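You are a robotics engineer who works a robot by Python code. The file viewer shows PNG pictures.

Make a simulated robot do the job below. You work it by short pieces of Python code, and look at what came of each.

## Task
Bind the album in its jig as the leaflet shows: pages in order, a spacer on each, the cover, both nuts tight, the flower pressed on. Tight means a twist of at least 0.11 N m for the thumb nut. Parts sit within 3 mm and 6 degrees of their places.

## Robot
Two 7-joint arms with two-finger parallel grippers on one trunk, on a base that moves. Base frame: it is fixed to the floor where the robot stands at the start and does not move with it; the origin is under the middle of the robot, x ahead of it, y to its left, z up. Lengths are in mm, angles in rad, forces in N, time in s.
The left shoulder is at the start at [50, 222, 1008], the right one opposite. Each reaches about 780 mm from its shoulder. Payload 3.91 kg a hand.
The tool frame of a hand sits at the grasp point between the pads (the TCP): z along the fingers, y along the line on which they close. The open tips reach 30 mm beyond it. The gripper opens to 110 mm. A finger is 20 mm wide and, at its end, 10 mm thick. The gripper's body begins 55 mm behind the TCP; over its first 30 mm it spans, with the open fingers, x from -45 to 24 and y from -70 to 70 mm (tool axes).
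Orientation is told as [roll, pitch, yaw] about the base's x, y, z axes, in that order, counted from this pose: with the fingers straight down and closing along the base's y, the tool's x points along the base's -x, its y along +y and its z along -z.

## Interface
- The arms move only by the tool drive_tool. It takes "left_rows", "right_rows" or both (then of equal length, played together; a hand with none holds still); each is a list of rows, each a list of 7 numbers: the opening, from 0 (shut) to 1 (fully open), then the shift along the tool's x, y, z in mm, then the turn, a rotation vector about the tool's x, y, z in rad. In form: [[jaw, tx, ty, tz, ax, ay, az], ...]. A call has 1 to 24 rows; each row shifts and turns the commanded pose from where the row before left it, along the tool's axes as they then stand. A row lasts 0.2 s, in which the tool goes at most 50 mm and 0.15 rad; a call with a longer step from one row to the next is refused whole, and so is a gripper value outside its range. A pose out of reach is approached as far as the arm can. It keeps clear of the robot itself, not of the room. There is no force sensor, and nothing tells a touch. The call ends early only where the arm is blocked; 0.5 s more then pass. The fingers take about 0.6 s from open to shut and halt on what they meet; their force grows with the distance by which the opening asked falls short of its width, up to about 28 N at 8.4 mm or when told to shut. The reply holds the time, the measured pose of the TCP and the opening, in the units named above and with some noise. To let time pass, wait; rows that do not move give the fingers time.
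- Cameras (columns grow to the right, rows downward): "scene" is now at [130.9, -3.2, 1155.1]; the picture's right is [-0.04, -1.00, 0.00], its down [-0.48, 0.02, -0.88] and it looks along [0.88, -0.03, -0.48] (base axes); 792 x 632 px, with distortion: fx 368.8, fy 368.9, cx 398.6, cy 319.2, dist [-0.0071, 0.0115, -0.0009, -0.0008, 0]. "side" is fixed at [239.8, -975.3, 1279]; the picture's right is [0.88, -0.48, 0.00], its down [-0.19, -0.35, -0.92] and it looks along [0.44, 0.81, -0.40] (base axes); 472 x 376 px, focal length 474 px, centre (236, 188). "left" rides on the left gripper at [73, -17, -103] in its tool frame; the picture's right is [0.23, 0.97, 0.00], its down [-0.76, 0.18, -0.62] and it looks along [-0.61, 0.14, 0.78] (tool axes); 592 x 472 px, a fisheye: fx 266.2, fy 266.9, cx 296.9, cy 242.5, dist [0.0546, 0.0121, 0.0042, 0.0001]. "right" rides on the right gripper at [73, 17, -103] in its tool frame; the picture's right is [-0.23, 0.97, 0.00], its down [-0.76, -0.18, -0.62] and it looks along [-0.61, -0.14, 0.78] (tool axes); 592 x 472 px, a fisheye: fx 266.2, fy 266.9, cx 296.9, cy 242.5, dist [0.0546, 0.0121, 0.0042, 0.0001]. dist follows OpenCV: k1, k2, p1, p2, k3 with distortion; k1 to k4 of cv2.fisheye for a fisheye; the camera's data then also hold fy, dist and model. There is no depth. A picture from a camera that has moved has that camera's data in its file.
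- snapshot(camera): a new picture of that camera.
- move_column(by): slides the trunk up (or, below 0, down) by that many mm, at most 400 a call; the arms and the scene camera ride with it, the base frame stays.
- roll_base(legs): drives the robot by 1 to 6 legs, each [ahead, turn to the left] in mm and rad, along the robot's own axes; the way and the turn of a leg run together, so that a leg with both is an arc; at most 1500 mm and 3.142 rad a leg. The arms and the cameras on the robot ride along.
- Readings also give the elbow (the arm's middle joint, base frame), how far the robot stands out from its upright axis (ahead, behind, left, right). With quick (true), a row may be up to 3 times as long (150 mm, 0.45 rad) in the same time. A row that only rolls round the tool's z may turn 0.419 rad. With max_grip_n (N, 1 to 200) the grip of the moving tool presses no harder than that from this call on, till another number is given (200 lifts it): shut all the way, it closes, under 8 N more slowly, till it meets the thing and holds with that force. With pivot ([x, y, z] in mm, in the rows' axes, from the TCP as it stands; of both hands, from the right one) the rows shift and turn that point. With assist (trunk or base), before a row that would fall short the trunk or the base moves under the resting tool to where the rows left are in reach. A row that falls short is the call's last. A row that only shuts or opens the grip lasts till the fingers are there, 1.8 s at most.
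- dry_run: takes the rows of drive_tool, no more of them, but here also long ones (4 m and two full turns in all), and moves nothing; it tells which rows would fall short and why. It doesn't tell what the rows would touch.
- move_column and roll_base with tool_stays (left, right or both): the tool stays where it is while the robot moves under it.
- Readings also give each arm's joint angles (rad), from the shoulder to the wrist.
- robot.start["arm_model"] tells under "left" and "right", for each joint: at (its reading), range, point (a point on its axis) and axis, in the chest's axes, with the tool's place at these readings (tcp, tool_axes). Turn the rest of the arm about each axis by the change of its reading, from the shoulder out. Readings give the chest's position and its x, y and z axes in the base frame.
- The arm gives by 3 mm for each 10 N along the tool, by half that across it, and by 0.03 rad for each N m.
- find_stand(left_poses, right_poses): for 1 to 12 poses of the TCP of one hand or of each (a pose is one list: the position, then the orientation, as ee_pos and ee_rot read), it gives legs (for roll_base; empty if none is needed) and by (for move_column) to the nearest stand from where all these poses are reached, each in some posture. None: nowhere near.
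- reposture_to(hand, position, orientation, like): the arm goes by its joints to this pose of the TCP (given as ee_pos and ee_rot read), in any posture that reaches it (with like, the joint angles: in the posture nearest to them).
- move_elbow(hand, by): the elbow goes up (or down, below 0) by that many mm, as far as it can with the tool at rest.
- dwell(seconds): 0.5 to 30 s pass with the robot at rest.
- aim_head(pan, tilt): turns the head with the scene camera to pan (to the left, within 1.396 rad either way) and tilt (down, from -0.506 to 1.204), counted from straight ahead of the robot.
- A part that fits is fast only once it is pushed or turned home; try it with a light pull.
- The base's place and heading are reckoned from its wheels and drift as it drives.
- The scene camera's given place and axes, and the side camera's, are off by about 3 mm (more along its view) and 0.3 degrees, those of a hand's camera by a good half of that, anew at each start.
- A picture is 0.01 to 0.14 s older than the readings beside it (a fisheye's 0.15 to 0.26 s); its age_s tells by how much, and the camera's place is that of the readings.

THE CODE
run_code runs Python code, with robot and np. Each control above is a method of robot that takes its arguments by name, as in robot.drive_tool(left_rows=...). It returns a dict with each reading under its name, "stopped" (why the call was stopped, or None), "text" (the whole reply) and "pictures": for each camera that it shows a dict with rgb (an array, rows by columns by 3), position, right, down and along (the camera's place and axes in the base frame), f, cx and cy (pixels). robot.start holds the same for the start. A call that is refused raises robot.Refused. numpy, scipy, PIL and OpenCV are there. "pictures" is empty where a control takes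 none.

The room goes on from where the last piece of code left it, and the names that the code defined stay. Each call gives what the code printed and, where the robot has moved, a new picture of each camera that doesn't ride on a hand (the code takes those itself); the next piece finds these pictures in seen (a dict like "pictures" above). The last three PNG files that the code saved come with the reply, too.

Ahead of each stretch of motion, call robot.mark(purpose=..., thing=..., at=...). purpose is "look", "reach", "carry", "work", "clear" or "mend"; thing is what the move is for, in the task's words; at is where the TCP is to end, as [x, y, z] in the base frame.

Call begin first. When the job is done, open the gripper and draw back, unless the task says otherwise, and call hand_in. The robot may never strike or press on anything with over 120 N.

Request:
begin()

```text
The code runs in /workdir/runs/start0.
time: 0.0
left_ee_pos: [424.0, 191.7, 1068.1]
left_ee_rot: [0.0, -0.001, 0.0]
left_opening: 110.0
left_joint angles: [2.119, 0.677, -1.51, 1.524, 2.005, -1.977, 0.951]
left_elbow: [262.0, 390.4, 1134.0]
right_ee_pos: [301.8, -158.9, 994.5]
right_ee_rot: [0.001, 0.001, 0.0]
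right_opening: 110.1
right_joint angles: [1.728, 0.763, -1.054, 2.152, -1.094, 2.011, -1.614]
right_elbow: [270.4, -413.9, 1052.2]
trunk travel left (down, up): [-250.0, 232.0]
robot x, y, heading: [0.3, -0.6, 0.004]
stands out: [472.0, 293.0, 458.0, 485.0]
chest position: [0.4, -0.5, 1008.2]
chest axes: [[1.0, 0.0, 0.0], [0.0, 1.0, 0.0], [0.0, 0.0, 1.0]]
head pan, tilt: [-0.035, 0.503]
at 0 s; pictures: scene, side
```

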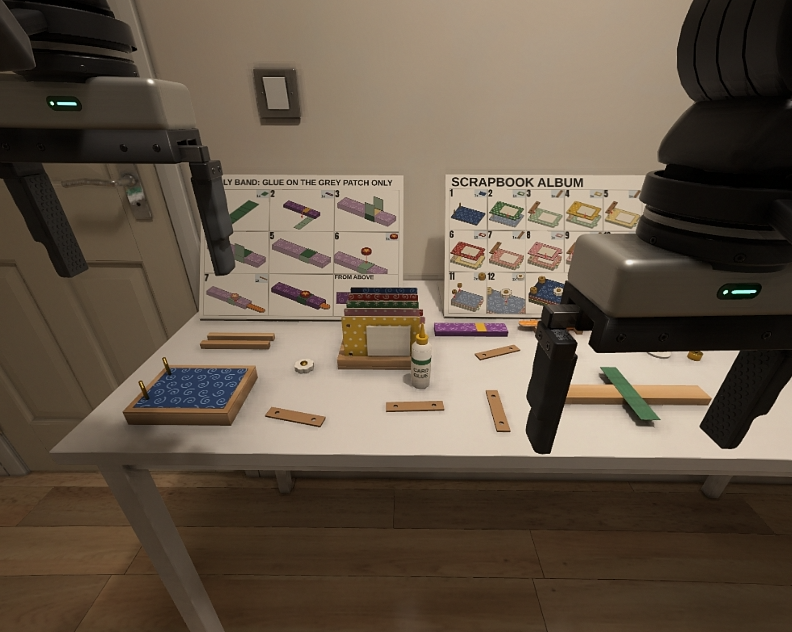

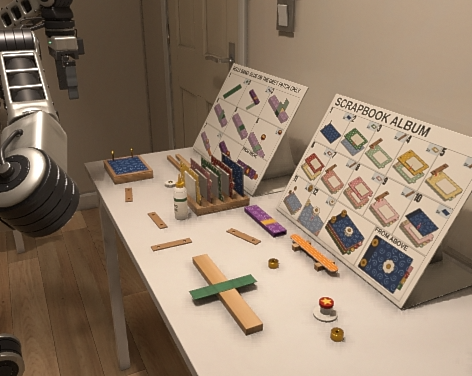

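```python
import cv2, os, json
from PIL import Image
print(robot.start.keys())
print(robot.start['arm_model'])
def save(im,name,box=None,s=1):
    if box: im=im[box[1]:box[3],box[0]:box[2]]
    if s!=1: im=cv2.resize(im,None,fx=s,fy=s,interpolation=cv2.INTER_CUBIC)
    Image.fromarray(im).save(name)
P=robot.start['pictures']
for k,v in P.items(): print(k,{a:b for a,b in v.items() if a!='rgb'})
save(P['scene']['rgb'],'a.png',(430,165,650,335),6)
save(P['side']['rgb'],'b.png',(260,80,472,320),5)
r=robot.snapshot(camera='right')
print(r.keys())
R0=r['pictures']['right']
save(R0['rgb'],'c.png',None,2)
```

```text
dict_keys(['stopped', 'text', 'time', 'left_ee_pos', 'left_ee_rot', 'left_opening', 'left_joint angles', 'left_elbow', 'right_ee_pos', 'right_ee_rot', 'right_opening', 'right_joint angles', 'right_elbow', 'trunk travel left (down, up)', 'robot x, y, heading', 'stands out', 'chest position', 'chest axes', 'head pan, tilt', 'pictures', 'arm_model'])
{'left': {'at': [2.11848, 0.67771, -1.51041, 1.52332, 2.00626, -1.97763, 0.95155], 'range': [[-1.15192, 2.96706], [-0.40143, 2.56563], [-2.56563, 2.56563], [0.03491, 2.51327], [-2.86234, 2.86234], [-2.00713, 2.00713], [-3.00197, 3.00197]], 'point': [[50.0, 157.8, 0.0], [50.0, 222.2, 0.0], [109.4, 278.2, 36.2], [258.0, 393.3, 128.3], [320.0, 337.7, 172.5], [424.6, 191.4, 250.1], [424.6, 191.4, 195.1]], 'axis': [[0.0, -1.0, 0.0], [-0.5207, 0.0, 0.8537], [-0.665, -0.627, -0.4056], [0.5521, -0.047, -0.8325], [-0.5339, 0.7469, -0.3963], [-0.8135, -0.5815, 0.0], [-0.0004, 0.0005, 1.0]], 'slides': [False, False, False, False, False, False, False], 'tcp': [424.6, 191.3, 60.1], 'tool_axes': [[-1.0, -0.0014, -0.0004], [-0.0014, 1.0, -0.0005], [0.0004, -0.0005, -1.0]]}, 'right': {'at': [1.72857, 0.76341, -1.05348, 2.15129, -1.09502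, 2.00992, -1.61513], 'range': [[-1.15192, 2.96706], [-0.40143, 2.56563], [-2.56563, 2.56563], [0.03491, 2.51327], [-2.86234, 2.86234], [-2.00713, 2.00713], [-3.00197, 3.00197]], 'point': [[50.0, -157.8, 0.0], [50.0, -222.2, 0.0], [113.7, -284.0, 10.1], [272.6, -415.5, 45.4], [293.9, -336.8, 92.9], [301.7, -159.7, 176.2], [301.8, -159.7, 121.2]], 'axis': [[0.0, -1.0, 0.0], [0.1572, 0.0, -0.9876], [0.7135, -0.6914, 0.1135], [-0.4743, -0.3573, 0.8046], [0.04, 0.9042, 0.4252], [-0.999, 0.0442, -0.0001], [0.0001, 0.0, -1.0]], 'slides': [False, False, False, False, False, False, False], 'tcp': [301.8, -159.7, -13.8], 'tool_axes': [[-1.0, -0.0001, -0.0001], [-0.0001, 1.0, 0.0], [0.0001, 0.0, -1.0]]}}
scene {'position': array([ 130.9,   -3.2, 1155.1]), 'right': array([-0.0351, -0.9994,  0.    ]), 'down': array([-0.4813,  0.0169, -0.8764]), 'along': array([ 0.8759, -0.0307, -0.4816]), 'f': 368.8, 'cx': 398.6, 'cy': 319.2, 'fy': 368.9, 'dist': array([-0.0071,  0.0115, -0.0009, -0.0008,  0.    ]), 'model': 'radial', 'age_s': 0.02}
right {'position': array([ 229.1, -142.9, 1097.2]), 'right': array([2.265e-01, 9.740e-01, 2.000e-04]), 'down': array([ 0.762 , -0.1773,  0.6229]), 'along': array([ 0.6068, -0.141 , -0.7823]), 'f': 266.2, 'cx': 296.9, 'cy': 242.5, 'fy': 266.9, 'dist': array([0.0546, 0.0121, 0.0042, 0.0001]), 'model': 'fisheye', 'age_s': 0.203}
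left {'position': array([ 351.5,  174.1, 1171. ]), 'right': array([-2.289e-01,  9.734e-01, -7.000e-04]), 'down': array([0.7611, 0.1795, 0.6232]), 'along': array([ 0.6068,  0.1421, -0.782 ]), 'f': 266.2, 'cx': 296.9, 'cy': 242.5, 'fy': 266.9, 'dist': array([0.0546, 0.0121, 0.0042, 0.0001]), 'model': 'fisheye', 'age_s': 0.233}
side {'position': array([ 239.8, -975.3, 1279. ]), 'right': array([ 0.879 , -0.4769,  0.    ]), 'down': array([-0.1887, -0.3479, -0.9183]), 'along': array([ 0.4379,  0.8072, -0.3958]), 'f': 474.3, 'cx': 236.0, 'cy': 188.0, 'age_s': 0.057}
dict_keys(['stopped', 'text', 'taken', 'pictures'])
at 0 s; pictures: a.png, b.png, c.png
```

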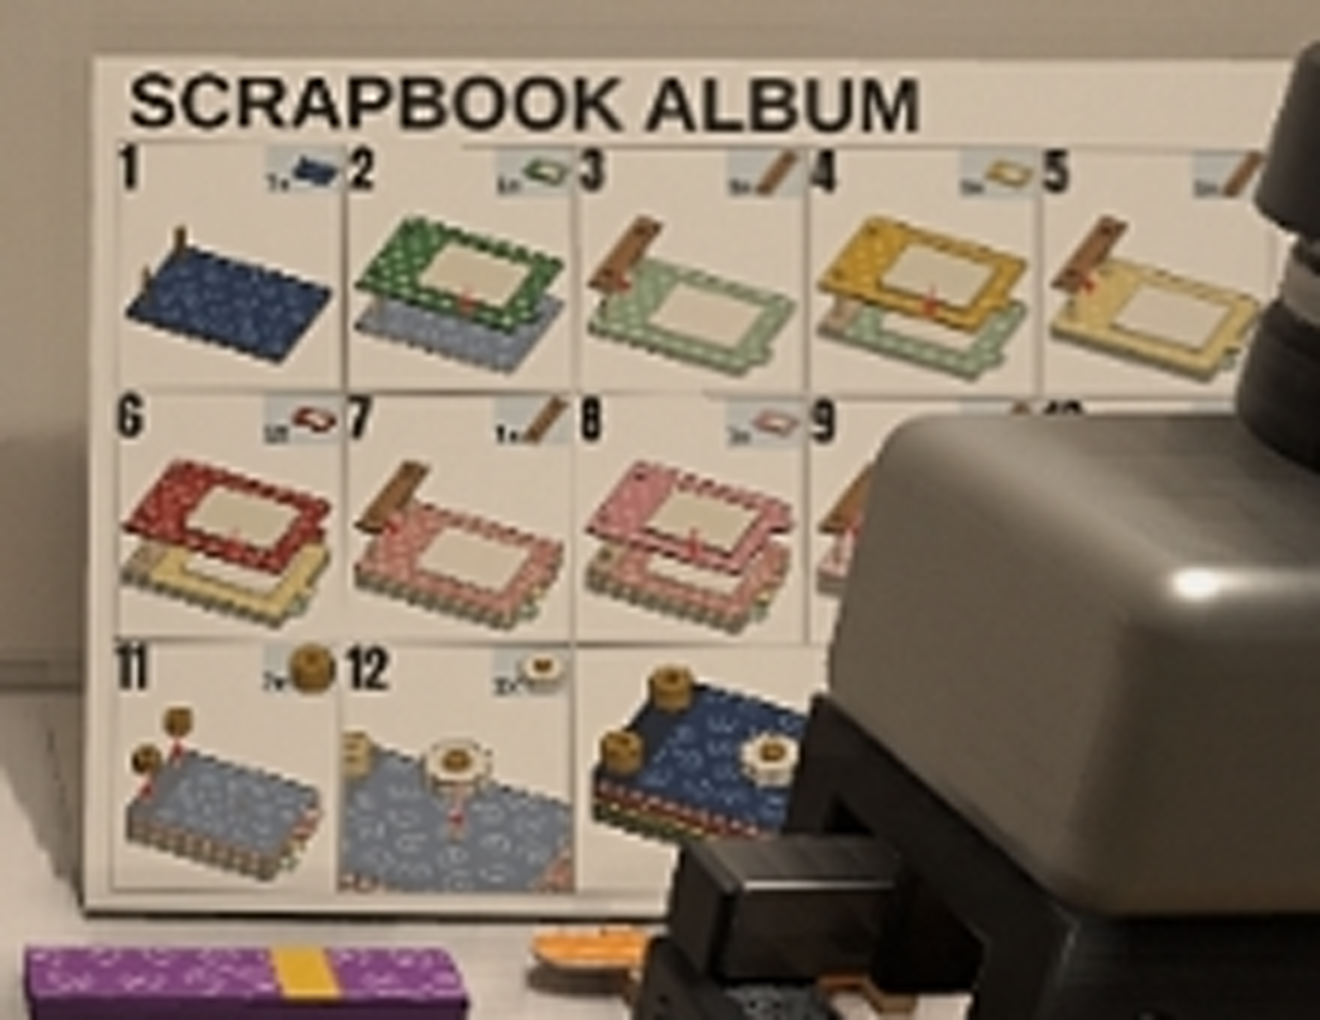

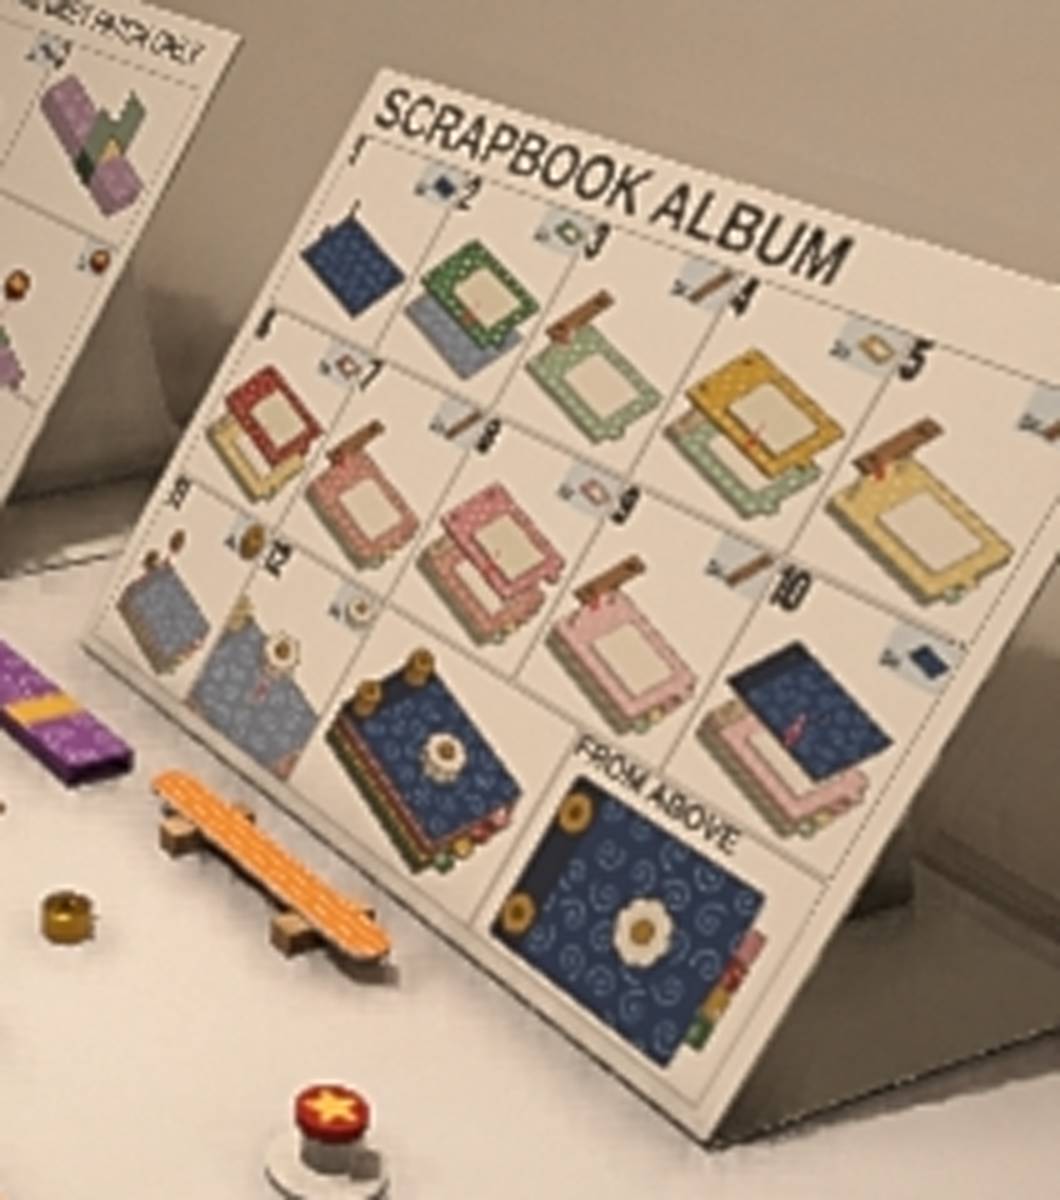

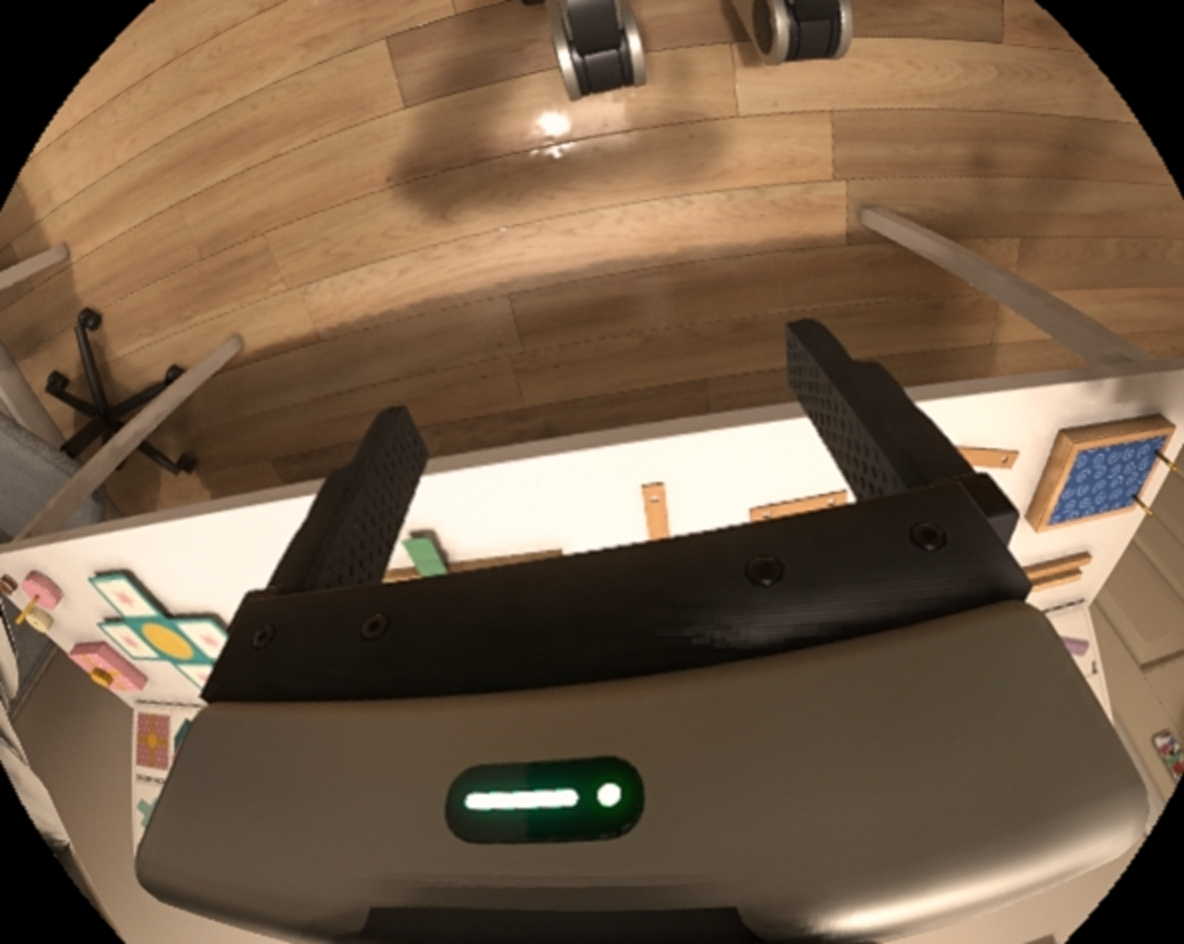

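```python
save(P['scene']['rgb'],'a.png',(110,310,340,440),6)
save(P['scene']['rgb'],'b.png',(320,270,540,440),6)
save(P['side']['rgb'],'c.png',(90,135,290,265),7)
```

```text
at 0 s; pictures: a.png, b.png, c.png
```

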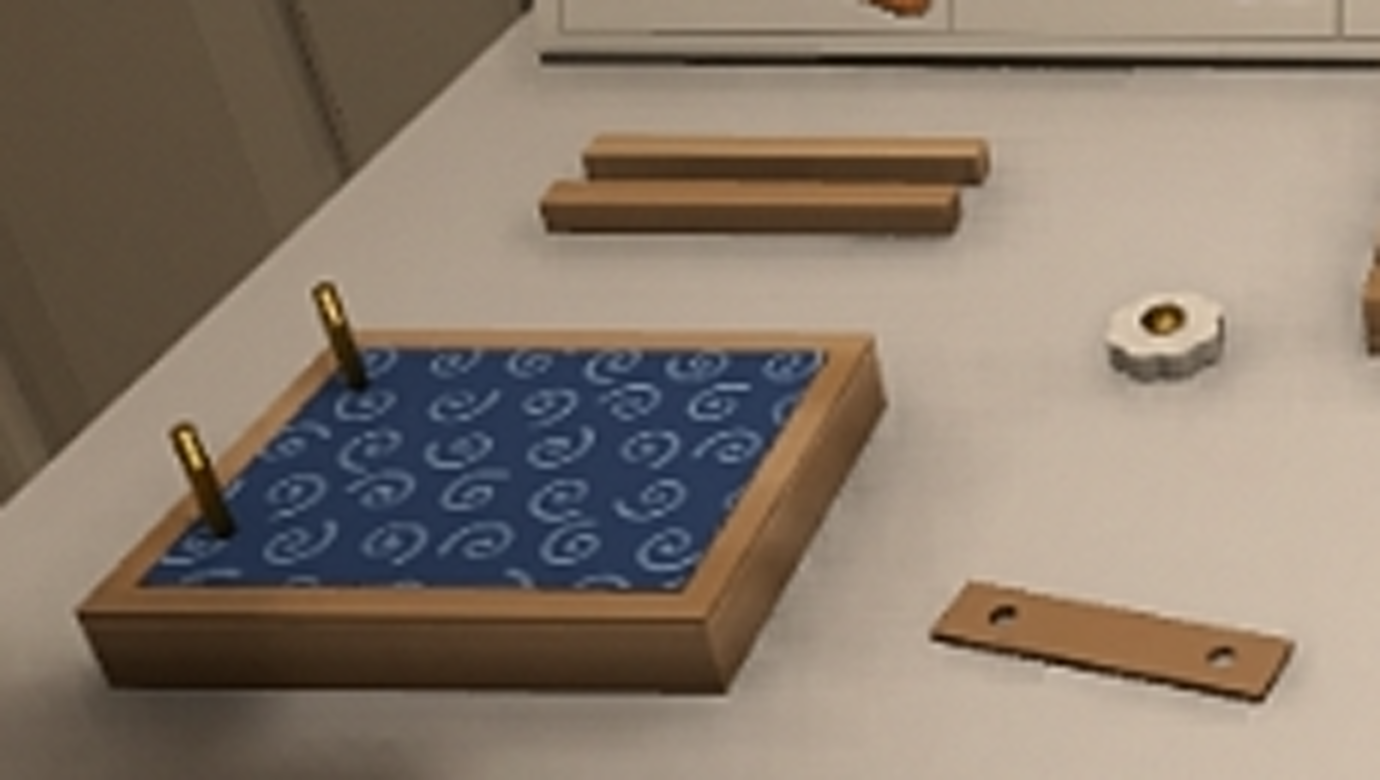

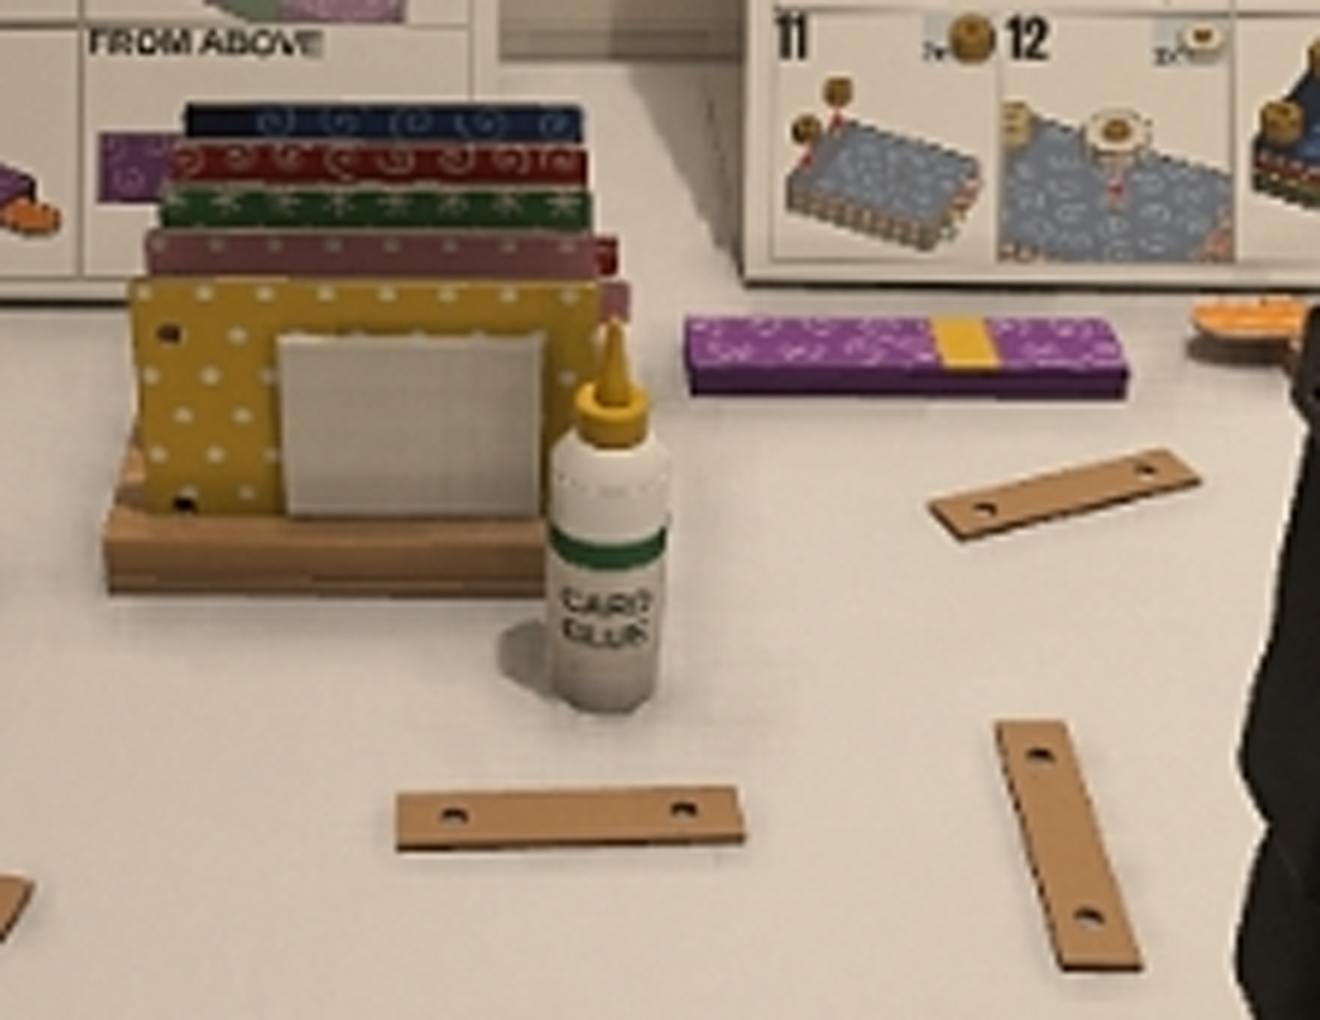

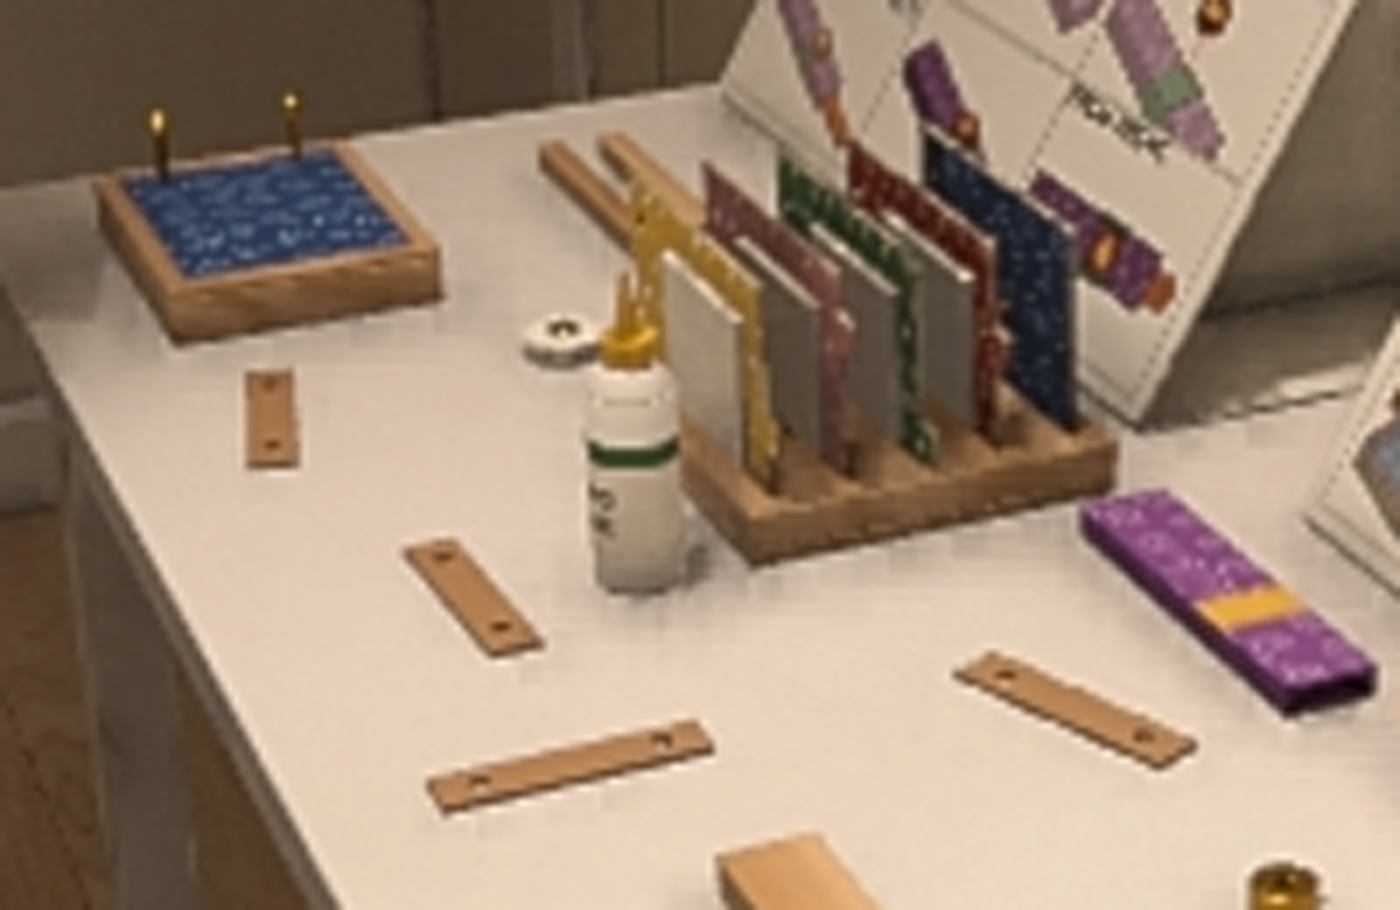

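```python
from scipy.spatial.transform import Rotation as Rot
from scipy.optimize import least_squares
np.set_printoptions(precision=2,suppress=True,linewidth=160)
def Kof(c): return np.array([[c['f'],0,c['cx']],[0,c.get('fy',c['f']),c['cy']],[0,0,1.]])
def camR(c):
    M=np.array([c['right'],c['down'],c['along']],float).T
    U,_,Vt=np.linalg.svd(M); return U@Vt
def ray(c,uv):
    uv=np.array(uv,float).reshape(-1,1,2)
    if c.get('model')=='fisheye': n=cv2.fisheye.undistortPoints(uv,Kof(c),np.array(c['dist'],float))
    elif 'dist' in c: n=cv2.undistortPoints(uv,Kof(c),np.array(c['dist'],float))
    else: n=cv2.undistortPoints(uv,Kof(c),None)
    n=n.reshape(-1,2); d=np.c_[n,np.ones(len(n))]@camR(c).T
    d/=np.linalg.norm(d,axis=1)[:,None]
    return d[0] if len(d)==1 else d
def proj(c,X):
    X=np.array(X,float); one=X.ndim==1; X=X.reshape(-1,3)
    Y=(X-np.array(c['position']))@camR(c)
    if c.get('model')=='fisheye':
        r=np.hypot(Y[:,0],Y[:,1]); th=np.arctan2(r,Y[:,2]); k=c['dist']
        td=th*(1+k[0]*th**2+k[1]*th**4+k[2]*th**6+k[3]*th**8)
        uv=np.c_[c['f']*td*Y[:,0]/np.maximum(r,1e-9)+c['cx'],c['fy']*td*Y[:,1]/np.maximum(r,1e-9)+c['cy']]
    else:
        uv=cv2.projectPoints(Y.reshape(-1,1,3),np.zeros(3),np.zeros(3),Kof(c),np.array(c.get('dist',np.zeros(5)),float))[0].reshape(-1,2)
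    return uv[0] if one else uv
def onz(c,uv,z):
    d=ray(c,uv); p=np.array(c['position'])
    if d.ndim==1: return p+d*(z-p[2])/d[2]
    return p+d*((z-p[2])/d[:,2])[:,None]
def tri(*obs):
    A=np.zeros((3,3));b=np.zeros(3)
    for c,uv in obs:
        d=ray(c,uv);M=np.eye(3)-np.outer(d,d);A+=M;b+=M@np.array(c['position'])
    X=np.linalg.solve(A,b)
    return X,[round(float(np.linalg.norm(proj(c,X)-np.array(uv))),2) for c,uv in obs]
def Z(box,s): return lambda u,v:(box[0]+(u+.5)/s-.5,box[1]+(v+.5)/s-.5)
A=Z((110,310),6);B=Z((320,270),6);C=Z((90,135),7)
S0=P['scene'];D0=P['side']
pts={'post_near_top':(A(183,428),C(157,113)),'post_far_top':(A(323,286),C(291,95)),
'post_near_base':(A(224,533),C(164,178)),'post_far_base':(A(359,387),C(297,156)),
'jig NL':(A(78,610),C(95,183)),'jig NR':(A(707,618),C(170,293)),'jig FR':(A(873,335),C(438,248)),'jig NR bot':(A(726,693),C(178,343)),
'back NL':(A(137,585),C(123,184)),'back NR':(A(683,591),C(186,279)),'back FR':(A(829,351),C(411,241)),
'flower':(A(1163,316),C(563,327)),
's1 hL':(A(1003,615),C(269,383)),'s1 hR':(A(1221,656),C(272,444)),
's2 hL':(B(454,816),C(443,555)),'s2 hR':(B(684,809),C(500,627)),
's3 hF':(B(1040,755),C(661,740)),'s3 hN':(B(1089,916),C(480,779)),
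's4 hL':(B(986,510),C(1004,675)),'s4 hR':(B(1146,469),C(1143,736)),
'yel TL':(B(130,280),C(633,178)),'yel TR':(B(598,282),C(757,283)),
'pink TL':(B(146,231),C(703,163)),'pink TR':(B(595,233),C(838,265)),
'gre TL':(B(161,187),C(778,150)),'gre TR':(B(592,188),C(917,250)),
'red TL':(B(173,143),C(849,140)),'red TR':(B(587,146),C(995,238)),
'cov TL':(B(186,102),C(921,125)),'cov TR':(B(582,104),C(1072,225)),
'glue tip':(B(615,320),C(624,270)),
'rail1 L':(A(548,185),C(548,145)),'rail2 L':(A(592,138),C(608,135)),
}
for k,(a,b) in pts.items(): print(k,*tri((S0,a),(D0,b)))
r=robot.snapshot(camera='left');L0=r['pictures']['left']
save(L0['rgb'],'a.png',None,2)
save(D0['rgb'],'b.png',(230,220,400,360),7)
save(S0['rgb'],'c.png',(560,300,792,440),6)
```

```text
post_near_top [544.94 336.4  836.95] [0.39, 0.18]
post_far_top [600.81 333.76 837.  ] [0.62, 0.32]
post_near_base [544.47 336.62 807.58] [0.32, 0.15]
post_far_base [600.02 333.27 808.41] [0.6, 0.31]
jig NL [521.08 356.64 804.3 ] [0.65, 0.3]
jig NR [513.68 214.27 805.53] [0.16, 0.08]
jig FR [619.05 208.97 806.64] [0.09, 0.05]
jig NR bot [514.25 215.14 783.48] [0.87, 0.44]
back NL [530.6  349.55 803.78] [0.11, 0.05]
back NR [522.1  222.56 806.5 ] [0.37, 0.19]
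back FR [610.96 217.76 807.86] [0.07, 0.04]
flower [643.42 138.54 793.77] [0.09, 0.05]
s1 hL [533.25 156.37 786.23] [0.06, 0.03]
s1 hR [518.13 102.46 786.07] [0.13, 0.07]
s2 hL [541.53 -12.64 786.25] [0.37, 0.23]
s2 hR [541.2  -68.89 786.  ] [0.14, 0.09]
s3 hF [ 557.95 -160.87  786.04] [0.02, 0.01]
s3 hN [ 502.16 -157.61  786.31] [0.13, 0.09]
s4 hL [ 667.44 -173.37  785.61] [0.02, 0.01]
s4 hR [ 686.21 -226.94  786.01] [0.21, 0.18]
yel TL [648.3   69.46 876.39] [0.73, 0.46]
yel TR [640.74 -53.58 879.23] [0.22, 0.15]
pink TL [674.5   67.67 877.85] [0.52, 0.34]
pink TR [668.93 -54.99 880.  ] [0.64, 0.46]
gre TL [703.17  66.2  877.88] [0.19, 0.13]
gre TR [697.13 -56.42 880.25] [0.78, 0.58]
red TL [731.28  65.01 878.02] [0.53, 0.37]
red TR [725.99 -57.36 879.76] [0.63, 0.48]
cov TL [759.84  63.42 879.15] [0.28, 0.2]
cov TR [755.22 -58.23 879.9 ] [0.35, 0.27]
glue tip [595.28 -53.59 892.8 ] [0.1, 0.06]
rail1 L [713.99 337.23 795.38] [0.81, 0.48]
rail2 L [741.32 335.17 795.91] [0.67, 0.41]
at 0 s; pictures: a.png, b.png, c.png
```

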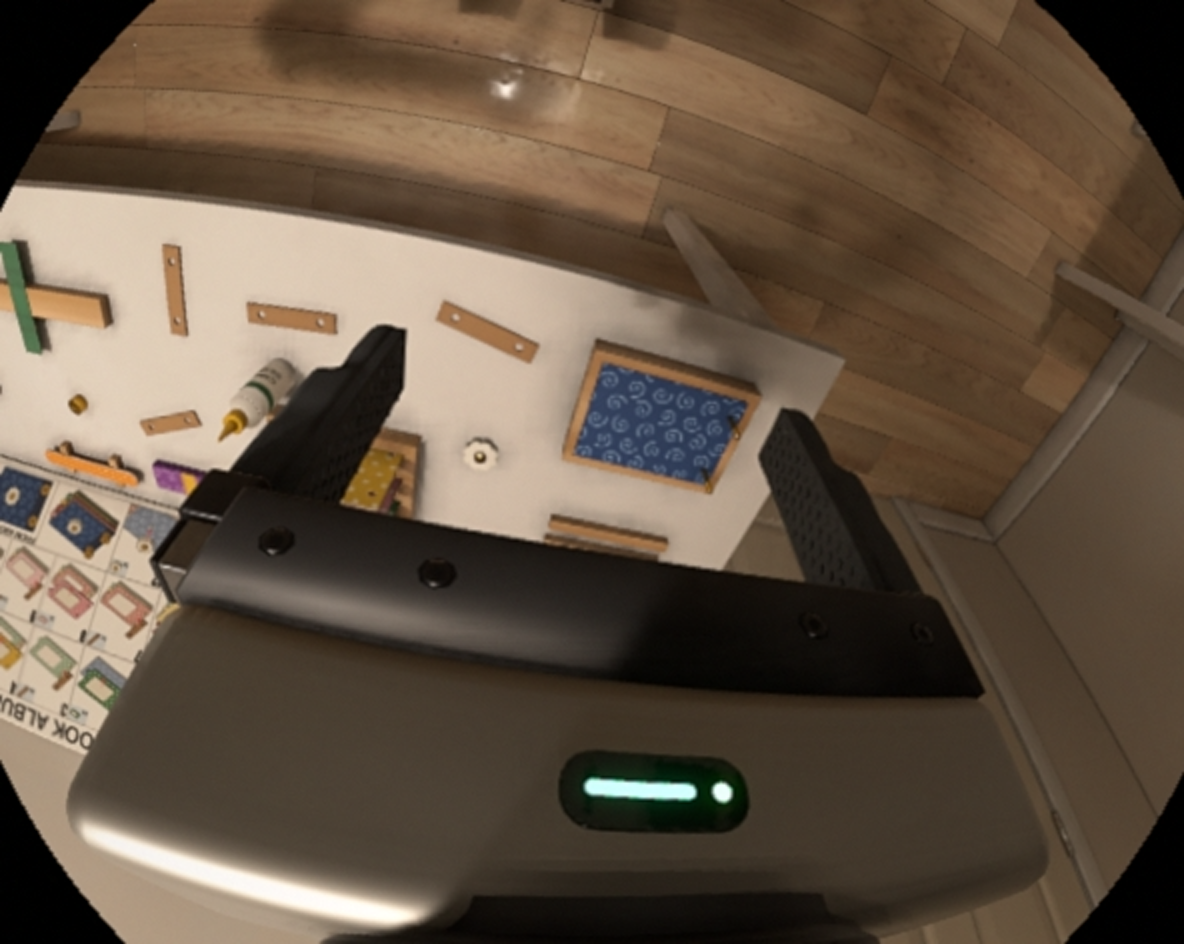

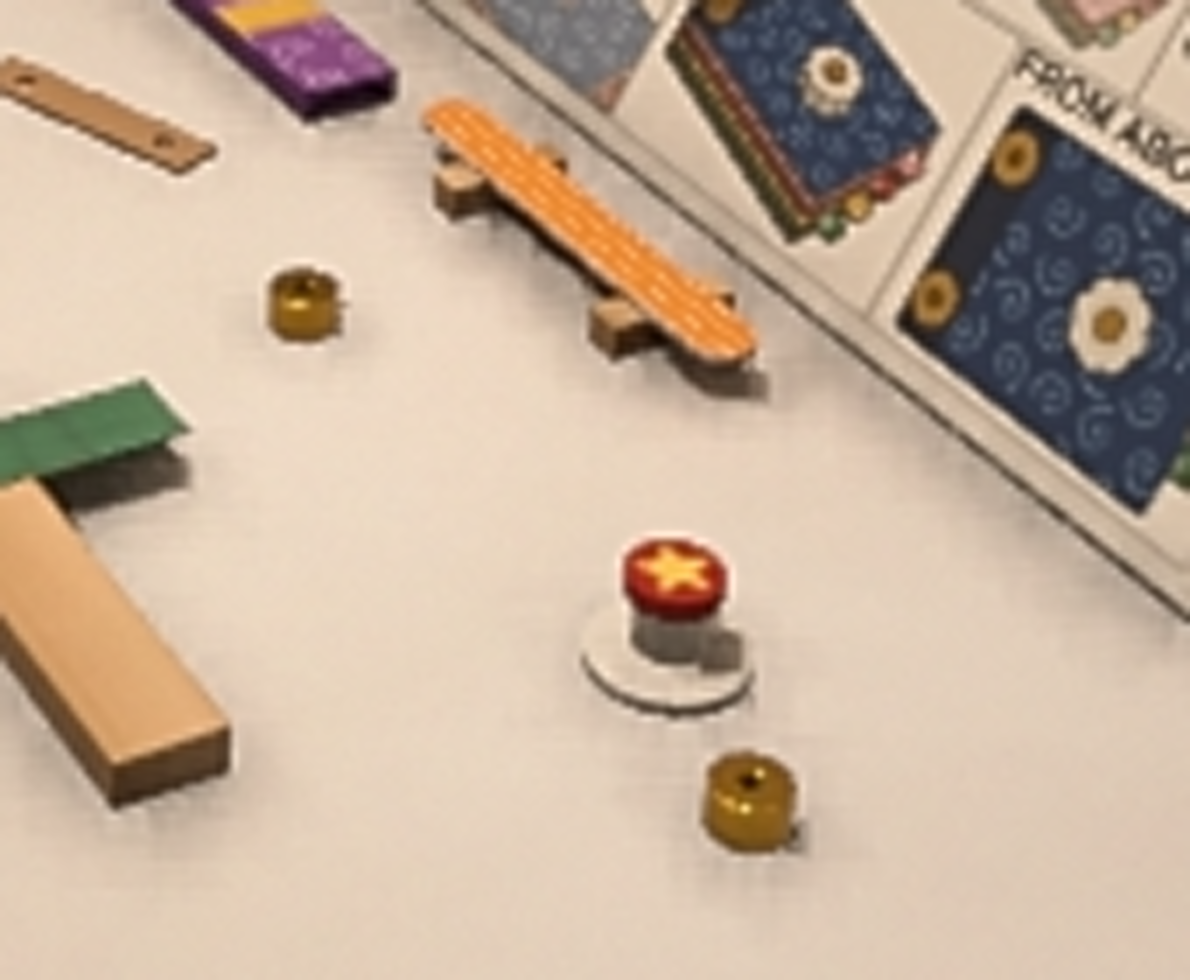

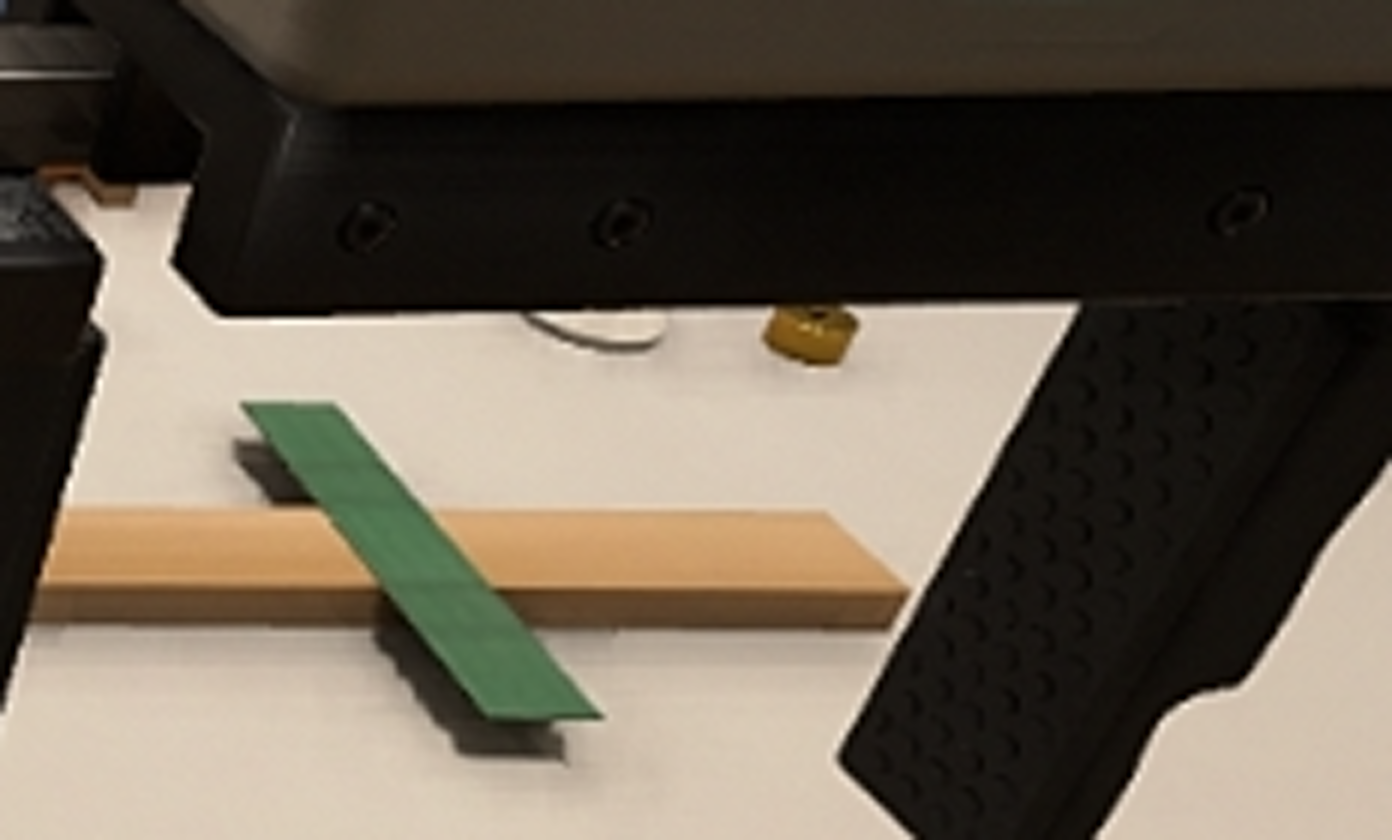

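```python
print('table edge',onz(S0,[(50,452),(400,456),(790,460),(200,318)],783))
print('leaflet bottoms',onz(S0,[(199,320),(340,320),(444,317),(540,318)],783))
print('leaflet TL',tri((S0,(445.3,174.3)),(D0,Z((260,80),5)(382,68))))
print('leaflet1 TR',tri((S0,(404,175)),(D0,Z((260,80),5)(240,38))))
E=Z((230,220),7)
print('nuts top',onz(D0,[E(303,286),E(750,778)],795), 'seal',onz(D0,E(675,570),805))
print(tri((D0,E(750,778)),(S0,Z((560,300),6)(815,313))))
print(tri((D0,E(303,286)),(L0,(39,201))))
print('wheels',onz(R0,[(301,48),(402,29)],30))
print('legs',onz(R0,[(435,107),(118,172)],0))
AM=robot.start['arm_model']
def fk(h,q,allp=False):
    m=AM[h];R=np.eye(3);t=np.zeros(3);pts=[]
    for i in range(7):
        a=np.array(m['axis'][i],float);a/=np.linalg.norm(a);p=np.array(m['point'][i])
        pts.append(R@p+t)
        Ri=Rot.from_rotvec(a*(q[i]-m['at'][i])).as_matrix()
        t=R@(p-Ri@p)+t;R=R@Ri
    pos=R@np.array(m['tcp'])+t;Rt=R@np.array(m['tool_axes']).T
    return (pos,Rt,np.array(pts)) if allp else (pos,Rt)
for h in('left','right'):
    q=np.array(AM[h]['at']);
    for e in(0.035,0.3,0.6,2.51):
        q[3]=e;p=fk(h,q,True)[2];print(h,e,np.linalg.norm(p[5]-p[1]))
R_0=np.diag([-1.,1,-1])
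def Rrpy(r): return Rot.from_euler('xyz',r).as_matrix()@R_0
def rpy(R): return Rot.from_matrix(R@R_0.T).as_euler('xyz')
def Rz(deg): return Rot.from_euler('z',deg,degrees=True).as_matrix()
def Rx(deg): return Rot.from_euler('x',deg,degrees=True).as_matrix()
def Ry(deg): return Rot.from_euler('y',deg,degrees=True).as_matrix()
def Rdown(deg): return Rz(deg)@R_0
def pose(p,R): return [float(x) for x in p]+[float(x) for x in rpy(R)]
lp=[pose((573,275,840),Rdown(-93)),pose((677,-200,813),Rdown(19)),pose((530,-160,813),Rdown(-90)),pose((643,138,815),Rdown(0))]
rp=[pose((755,-50,880),Rx(45)@Rdown(-90)),pose((640,-570,815),Rdown(0))]
print(robot.find_stand(left_poses=lp,right_poses=rp))
```

```text
table edge [[ 474.91  424.01  783.  ]
 [ 452.18  -16.27  783.  ]
 [ 430.42 -495.81  783.  ]
 [ 827.14  390.9   783.  ]]
leaflet bottoms [[ 818.36  389.19  783.  ]
 [ 808.43   95.36  783.  ]
 [ 813.91 -123.42  783.  ]
 [ 802.2  -325.38  783.  ]]
leaflet TL (array([ 958.54, -131.25, 1048.05]), [0.08, 0.07])
leaflet1 TR (array([ 943.43,  -43.07, 1048.35]), [0.25, 0.2])
nuts top [[ 670.86 -327.89  795.  ]
 [ 648.66 -542.33  795.  ]] seal [ 671.5  -486.46  805.  ]
(array([ 649.55, -541.5 ,  794.26]), [0.14, 0.12])
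(array([ 670.64, -322.93,  788.41]), [2.38, 2.12])
wheels [[ 196.57 -120.1    30.  ]
 [ 184.79  257.54   30.  ]]
legs [[  506.63   386.4      0.  ]
 [  447.11 -1101.03     0.  ]]
left 0.035 586.2887558918513
left 0.3 585.0742023543323
left 0.6 571.3331195222484
left 2.51 220.05893187953853
right 0.035 586.3115449003316
right 0.3 585.0922355712584
right 0.6 571.3453224681772
right 2.51 220.0301654534191
{'stopped': None, 'text': 'legs: [[0.0, -0.464], [335.4, 0.0], [0.0, 0.464]]\nby: 0.0', 'legs': [[0.0, -0.464], [335.4, 0.0], [0.0, 0.464]], 'by': 0.0, 'pictures': {}}
at 0 s; pictures: scene, side
```

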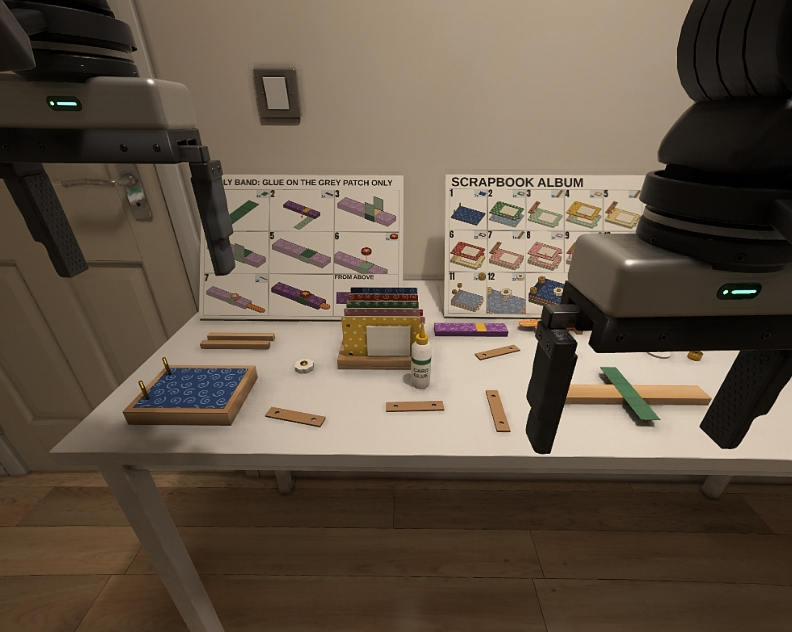

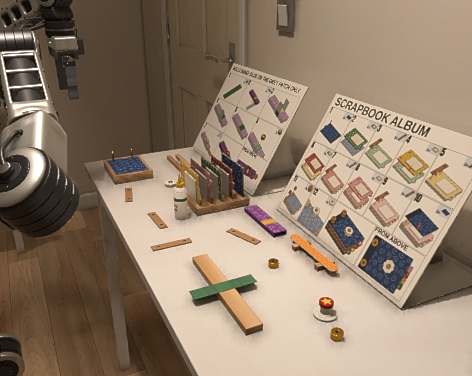

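```python
def ik(h,p,R,base,q0=None,wq=0.3):
    # base: x,y,heading,chest z
    Rb=Rot.from_euler('z',base[2]).as_matrix()
    pc=Rb.T@(np.array(p,float)-[base[0],base[1],base[3]]);Rc=Rb.T@R
    rg=np.array(AM[h]['range']);q0=np.array(AM[h]['at'] if q0 is None else q0)
    mid=rg.mean(1);hw=(rg[:,1]-rg[:,0])/2
    def f(q):
        a,b=fk(h,q)
        return np.r_[a-pc,300*Rot.from_matrix(b@Rc.T).as_rotvec(),wq*(q-q0),1.5*((q-mid)/hw)**4]
    s=least_squares(f,np.clip(q0,rg[:,0]+.01,rg[:,1]-.01),bounds=(rg[:,0],rg[:,1]))
    a,b,pts=fk(h,s.x,True)
    return s.x,np.linalg.norm(s.fun[:6]),Rb@pts[3]+[base[0],base[1],base[3]]
Rpick=Rx(45)@Rdown(-90)
print(Rpick)
def Rhand(phi): # right tool with page level, v at azimuth phi
    return Rz(phi)@Ry(90)@Rpick
print(Rhand(-45))
for base in [(250,0,0,1008),(270,-40,0,1008),(250,-60,0,1040)]:
    print(base)
    for h,n,p,R in [('left','jig',(573,275,840),Rdown(-93)),('left','jig hi',(573,275,900),Rdown(-93)),('left','post',(545,336,850),Rdown(-93)),
      ('left','s4',(677,-200,813),Rdown(-70.7)),('left','s3',(530,-160,813),Rdown(-3)),('left','s3b',(530,-160,813),Rdown(-93)),('left','s2',(541,-40,813),Rdown(-180)),('left','s2b',(541,-40,813),Rdown(0)),
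      ('left','ho',(600,130,930),Rdown(-135)),
      ('right','cover',(755,-50,880),Rpick),('right','yel',(641,-50,880),Rpick),('right','ho',(600,60,905),Rhand(-45)),('right','ho2',(600,60,905),Rhand(-70)),('right','nut2',(650,-542,815),Rdown(0)),('right','post',(601,334,850),Rdown(0))]:
        q,e,el=ik(h,p,R,base);print('  ',h,n,q,round(e,1),el)
```

```text
[[-0.    1.    0.  ]
 [ 0.71  0.    0.71]
 [ 0.71  0.   -0.71]]
[[ 1.  0.  0.]
 [-0. -0.  1.]
 [ 0. -1. -0.]]
(250, 0, 0, 1008)
   left jig [ 1.77  1.3  -1.71  2.29  1.65 -1.58 -0.64] 0.0 [ 397.09  503.76 1025.28]
   left jig hi [ 2.03  1.27 -1.76  2.25  1.84 -1.68 -0.65] 0.0 [ 397.19  500.75 1052.29]
   left post [ 1.59  1.56 -1.46  2.31  1.66 -1.67 -0.86] 0.0 [ 324.19  519.53 1010.71]
   left s4 [ 1.56 -0.4  -1.57  0.87  1.56 -1.54  0.04] 16.5 [ 566.17   87.5  1004.46]
   left s3 [ 1.67 -0.27 -1.66  1.55  1.67 -1.45  1.76] 0.0 [ 579.97  122.62 1034.51]
   left s3b [ 1.67 -0.27 -1.66  1.55  1.67 -1.46  0.19] 0.0 [ 580.06  122.63 1033.53]
   left s2 [ 2.11  0.32 -2.57  2.07  2.86 -0.22  3.  ] 251.0 [ 554.52  304.19 1140.28]
   left s2b [ 1.76  0.12 -1.74  1.97  1.69 -1.36  1.83] 0.0 [ 593.36  238.19 1059.81]
   left ho [ 2.07  0.72 -1.73  2.07  1.98 -1.55 -1.04] 0.0 [ 509.54  404.07 1117.62]
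   right cover [ 1.41  0.63 -1.31  1.5  -1.17  1.15 -0.81] 0.0 [ 549.07 -382.45  972.52]
   right yel [ 1.32  0.85 -1.25  2.03 -1.32  1.05 -0.49] 0.0 [ 505.17 -433.62  961.27]
   right ho [ 1.96  0.63 -1.92  2.15 -2.86 -0.1  -3.  ] 129.9 [ 534.5  -383.53 1097.23]
   right ho2 [ 1.91  0.58 -1.83  2.41 -2.86  0.66 -3.  ] 110.3 [ 546.09 -370.   1089.05]
   right nut2 [ 1.91  1.44 -1.96  1.52 -1.57  1.51 -3.  ] 30.8 [ 356.05 -514.95 1019.47]
   right post [ 1.67 -0.4  -1.57  1.15 -1.49  1.37 -1.59] 113.7 [ 565.    -87.59 1033.13]
(270, -40, 0, 1008)
   left jig [ 1.67  1.48 -1.58  2.32  1.64 -1.63 -0.78] 0.0 [ 367.33  476.72 1012.41]
   left jig hi [ 1.97  1.44 -1.67  2.28  1.81 -1.77 -0.77] 0.0 [ 373.93  474.86 1028.96]
   left post [ 0.98  1.76 -0.91  2.31  1.7  -1.56 -1.04] 0.0 [ 293.47  477.54 1040.73]
   left s4 [ 1.62 -0.29 -1.65  1.08  1.66 -1.51  0.13] 0.0 [ 599.08   77.43 1019.74]
   left s3 [ 1.71 -0.16 -1.68  1.77  1.68 -1.41  1.86] 0.0 [ 607.9   114.5  1047.13]
   left s3b [ 1.71 -0.16 -1.68  1.77  1.68 -1.42  0.29] 0.0 [ 608.17  114.62 1045.29]
   left s2 [ 2.11  0.37 -2.57  2.11  2.86 -0.24  3.  ] 246.9 [ 569.9   278.59 1139.38]
   left s2b [ 1.78  0.24 -1.76  2.15  1.67 -1.35  1.88] 0.0 [ 608.37  233.99 1064.24]
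   left ho [ 2.1   0.88 -1.74  2.18  1.98 -1.58 -1.08] 0.0 [ 497.95  399.72 1108.11]
   right cover [ 1.39  0.57 -1.3   1.57 -1.26  1.1  -0.68] 0.0 [ 577.47 -407.19  967.2 ]
   right yel [ 1.31  0.74 -1.25  2.08 -1.45  1.03 -0.31] 0.0 [ 545.31 -449.99  953.71]
   right ho [ 1.93  0.5  -1.86  2.17 -2.86  0.05 -3.  ] 124.8 [ 574.97 -389.43 1096.22]
   right ho2 [ 1.86  0.41 -1.77  2.38 -2.86  0.81 -3.  ] 105.6 [ 590.4  -362.47 1084.2 ]
   right nut2 [ 1.6   1.5  -1.61  1.63 -1.57  1.56 -3.  ] 3.0 [ 361.45 -557.6  1008.39]
   right post [ 1.66 -0.4  -1.57  1.2  -1.5   1.31 -1.53] 146.7 [ 585.06 -127.59 1032.53]
(250, -60, 0, 1040)
   left jig [ 1.53  1.47 -1.56  2.22  1.55 -1.54 -0.87] 0.0 [ 348.75  456.51 1038.07]
   left jig hi [ 1.81  1.46 -1.63  2.21  1.7  -1.7  -0.87] 0.0 [ 351.44  455.85 1051.17]
   left post [ 1.23  1.7  -1.26  2.2   1.59 -1.53 -1.11] 0.0 [ 284.59  459.89 1052.03]
   left s4 [ 1.54 -0.24 -1.66  1.07  1.58 -1.48  0.08] 0.0 [ 584.17   72.08 1028.87]
   left s3 [ 1.62 -0.08 -1.73  1.79  1.58 -1.41  1.82] 0.0 [ 594.77  117.38 1050.23]
   left s3b [ 1.62 -0.08 -1.73  1.79  1.58 -1.41  0.25] 0.0 [ 594.76  117.32 1050.05]
   left s2 [ 2.01  0.38 -2.57  2.01  2.86 -0.27  3.  ] 233.7 [ 561.49  262.3  1142.97]
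   left s2b [ 1.66  0.33 -1.79  2.14  1.54 -1.37  1.81] 0.0 [ 587.51  238.9  1061.41]
   left ho [ 2.    0.94 -1.77  2.16  1.87 -1.56 -1.16] 0.0 [ 476.    390.61 1116.52]
   right cover [ 1.34  0.48 -1.3   1.44 -1.3   1.08 -0.74] 0.0 [ 567.21 -401.33  981.85]
   right yel [ 1.23  0.65 -1.26  1.98 -1.52  1.02 -0.36] 0.0 [ 535.66 -448.46  963.86]
   right ho [ 1.88  0.39 -1.9   2.02 -2.86  0.   -3.  ] 140.2 [ 570.92 -378.2  1119.78]
   right ho2 [ 1.83  0.31 -1.82  2.24 -2.86  0.76 -3.  ] 122.0 [ 580.5  -355.89 1109.77]
   right nut2 [ 1.4   1.42 -1.49  1.6  -1.6   1.48 -2.96] 0.0 [ 364.08 -573.37 1030.54]
   right post [ 1.55 -0.4  -1.57  1.17 -1.62  1.29 -1.57] 164.6 [ 566.1  -147.59 1033.18]
at 0 s; pictures: none, as the robot has not moved
```

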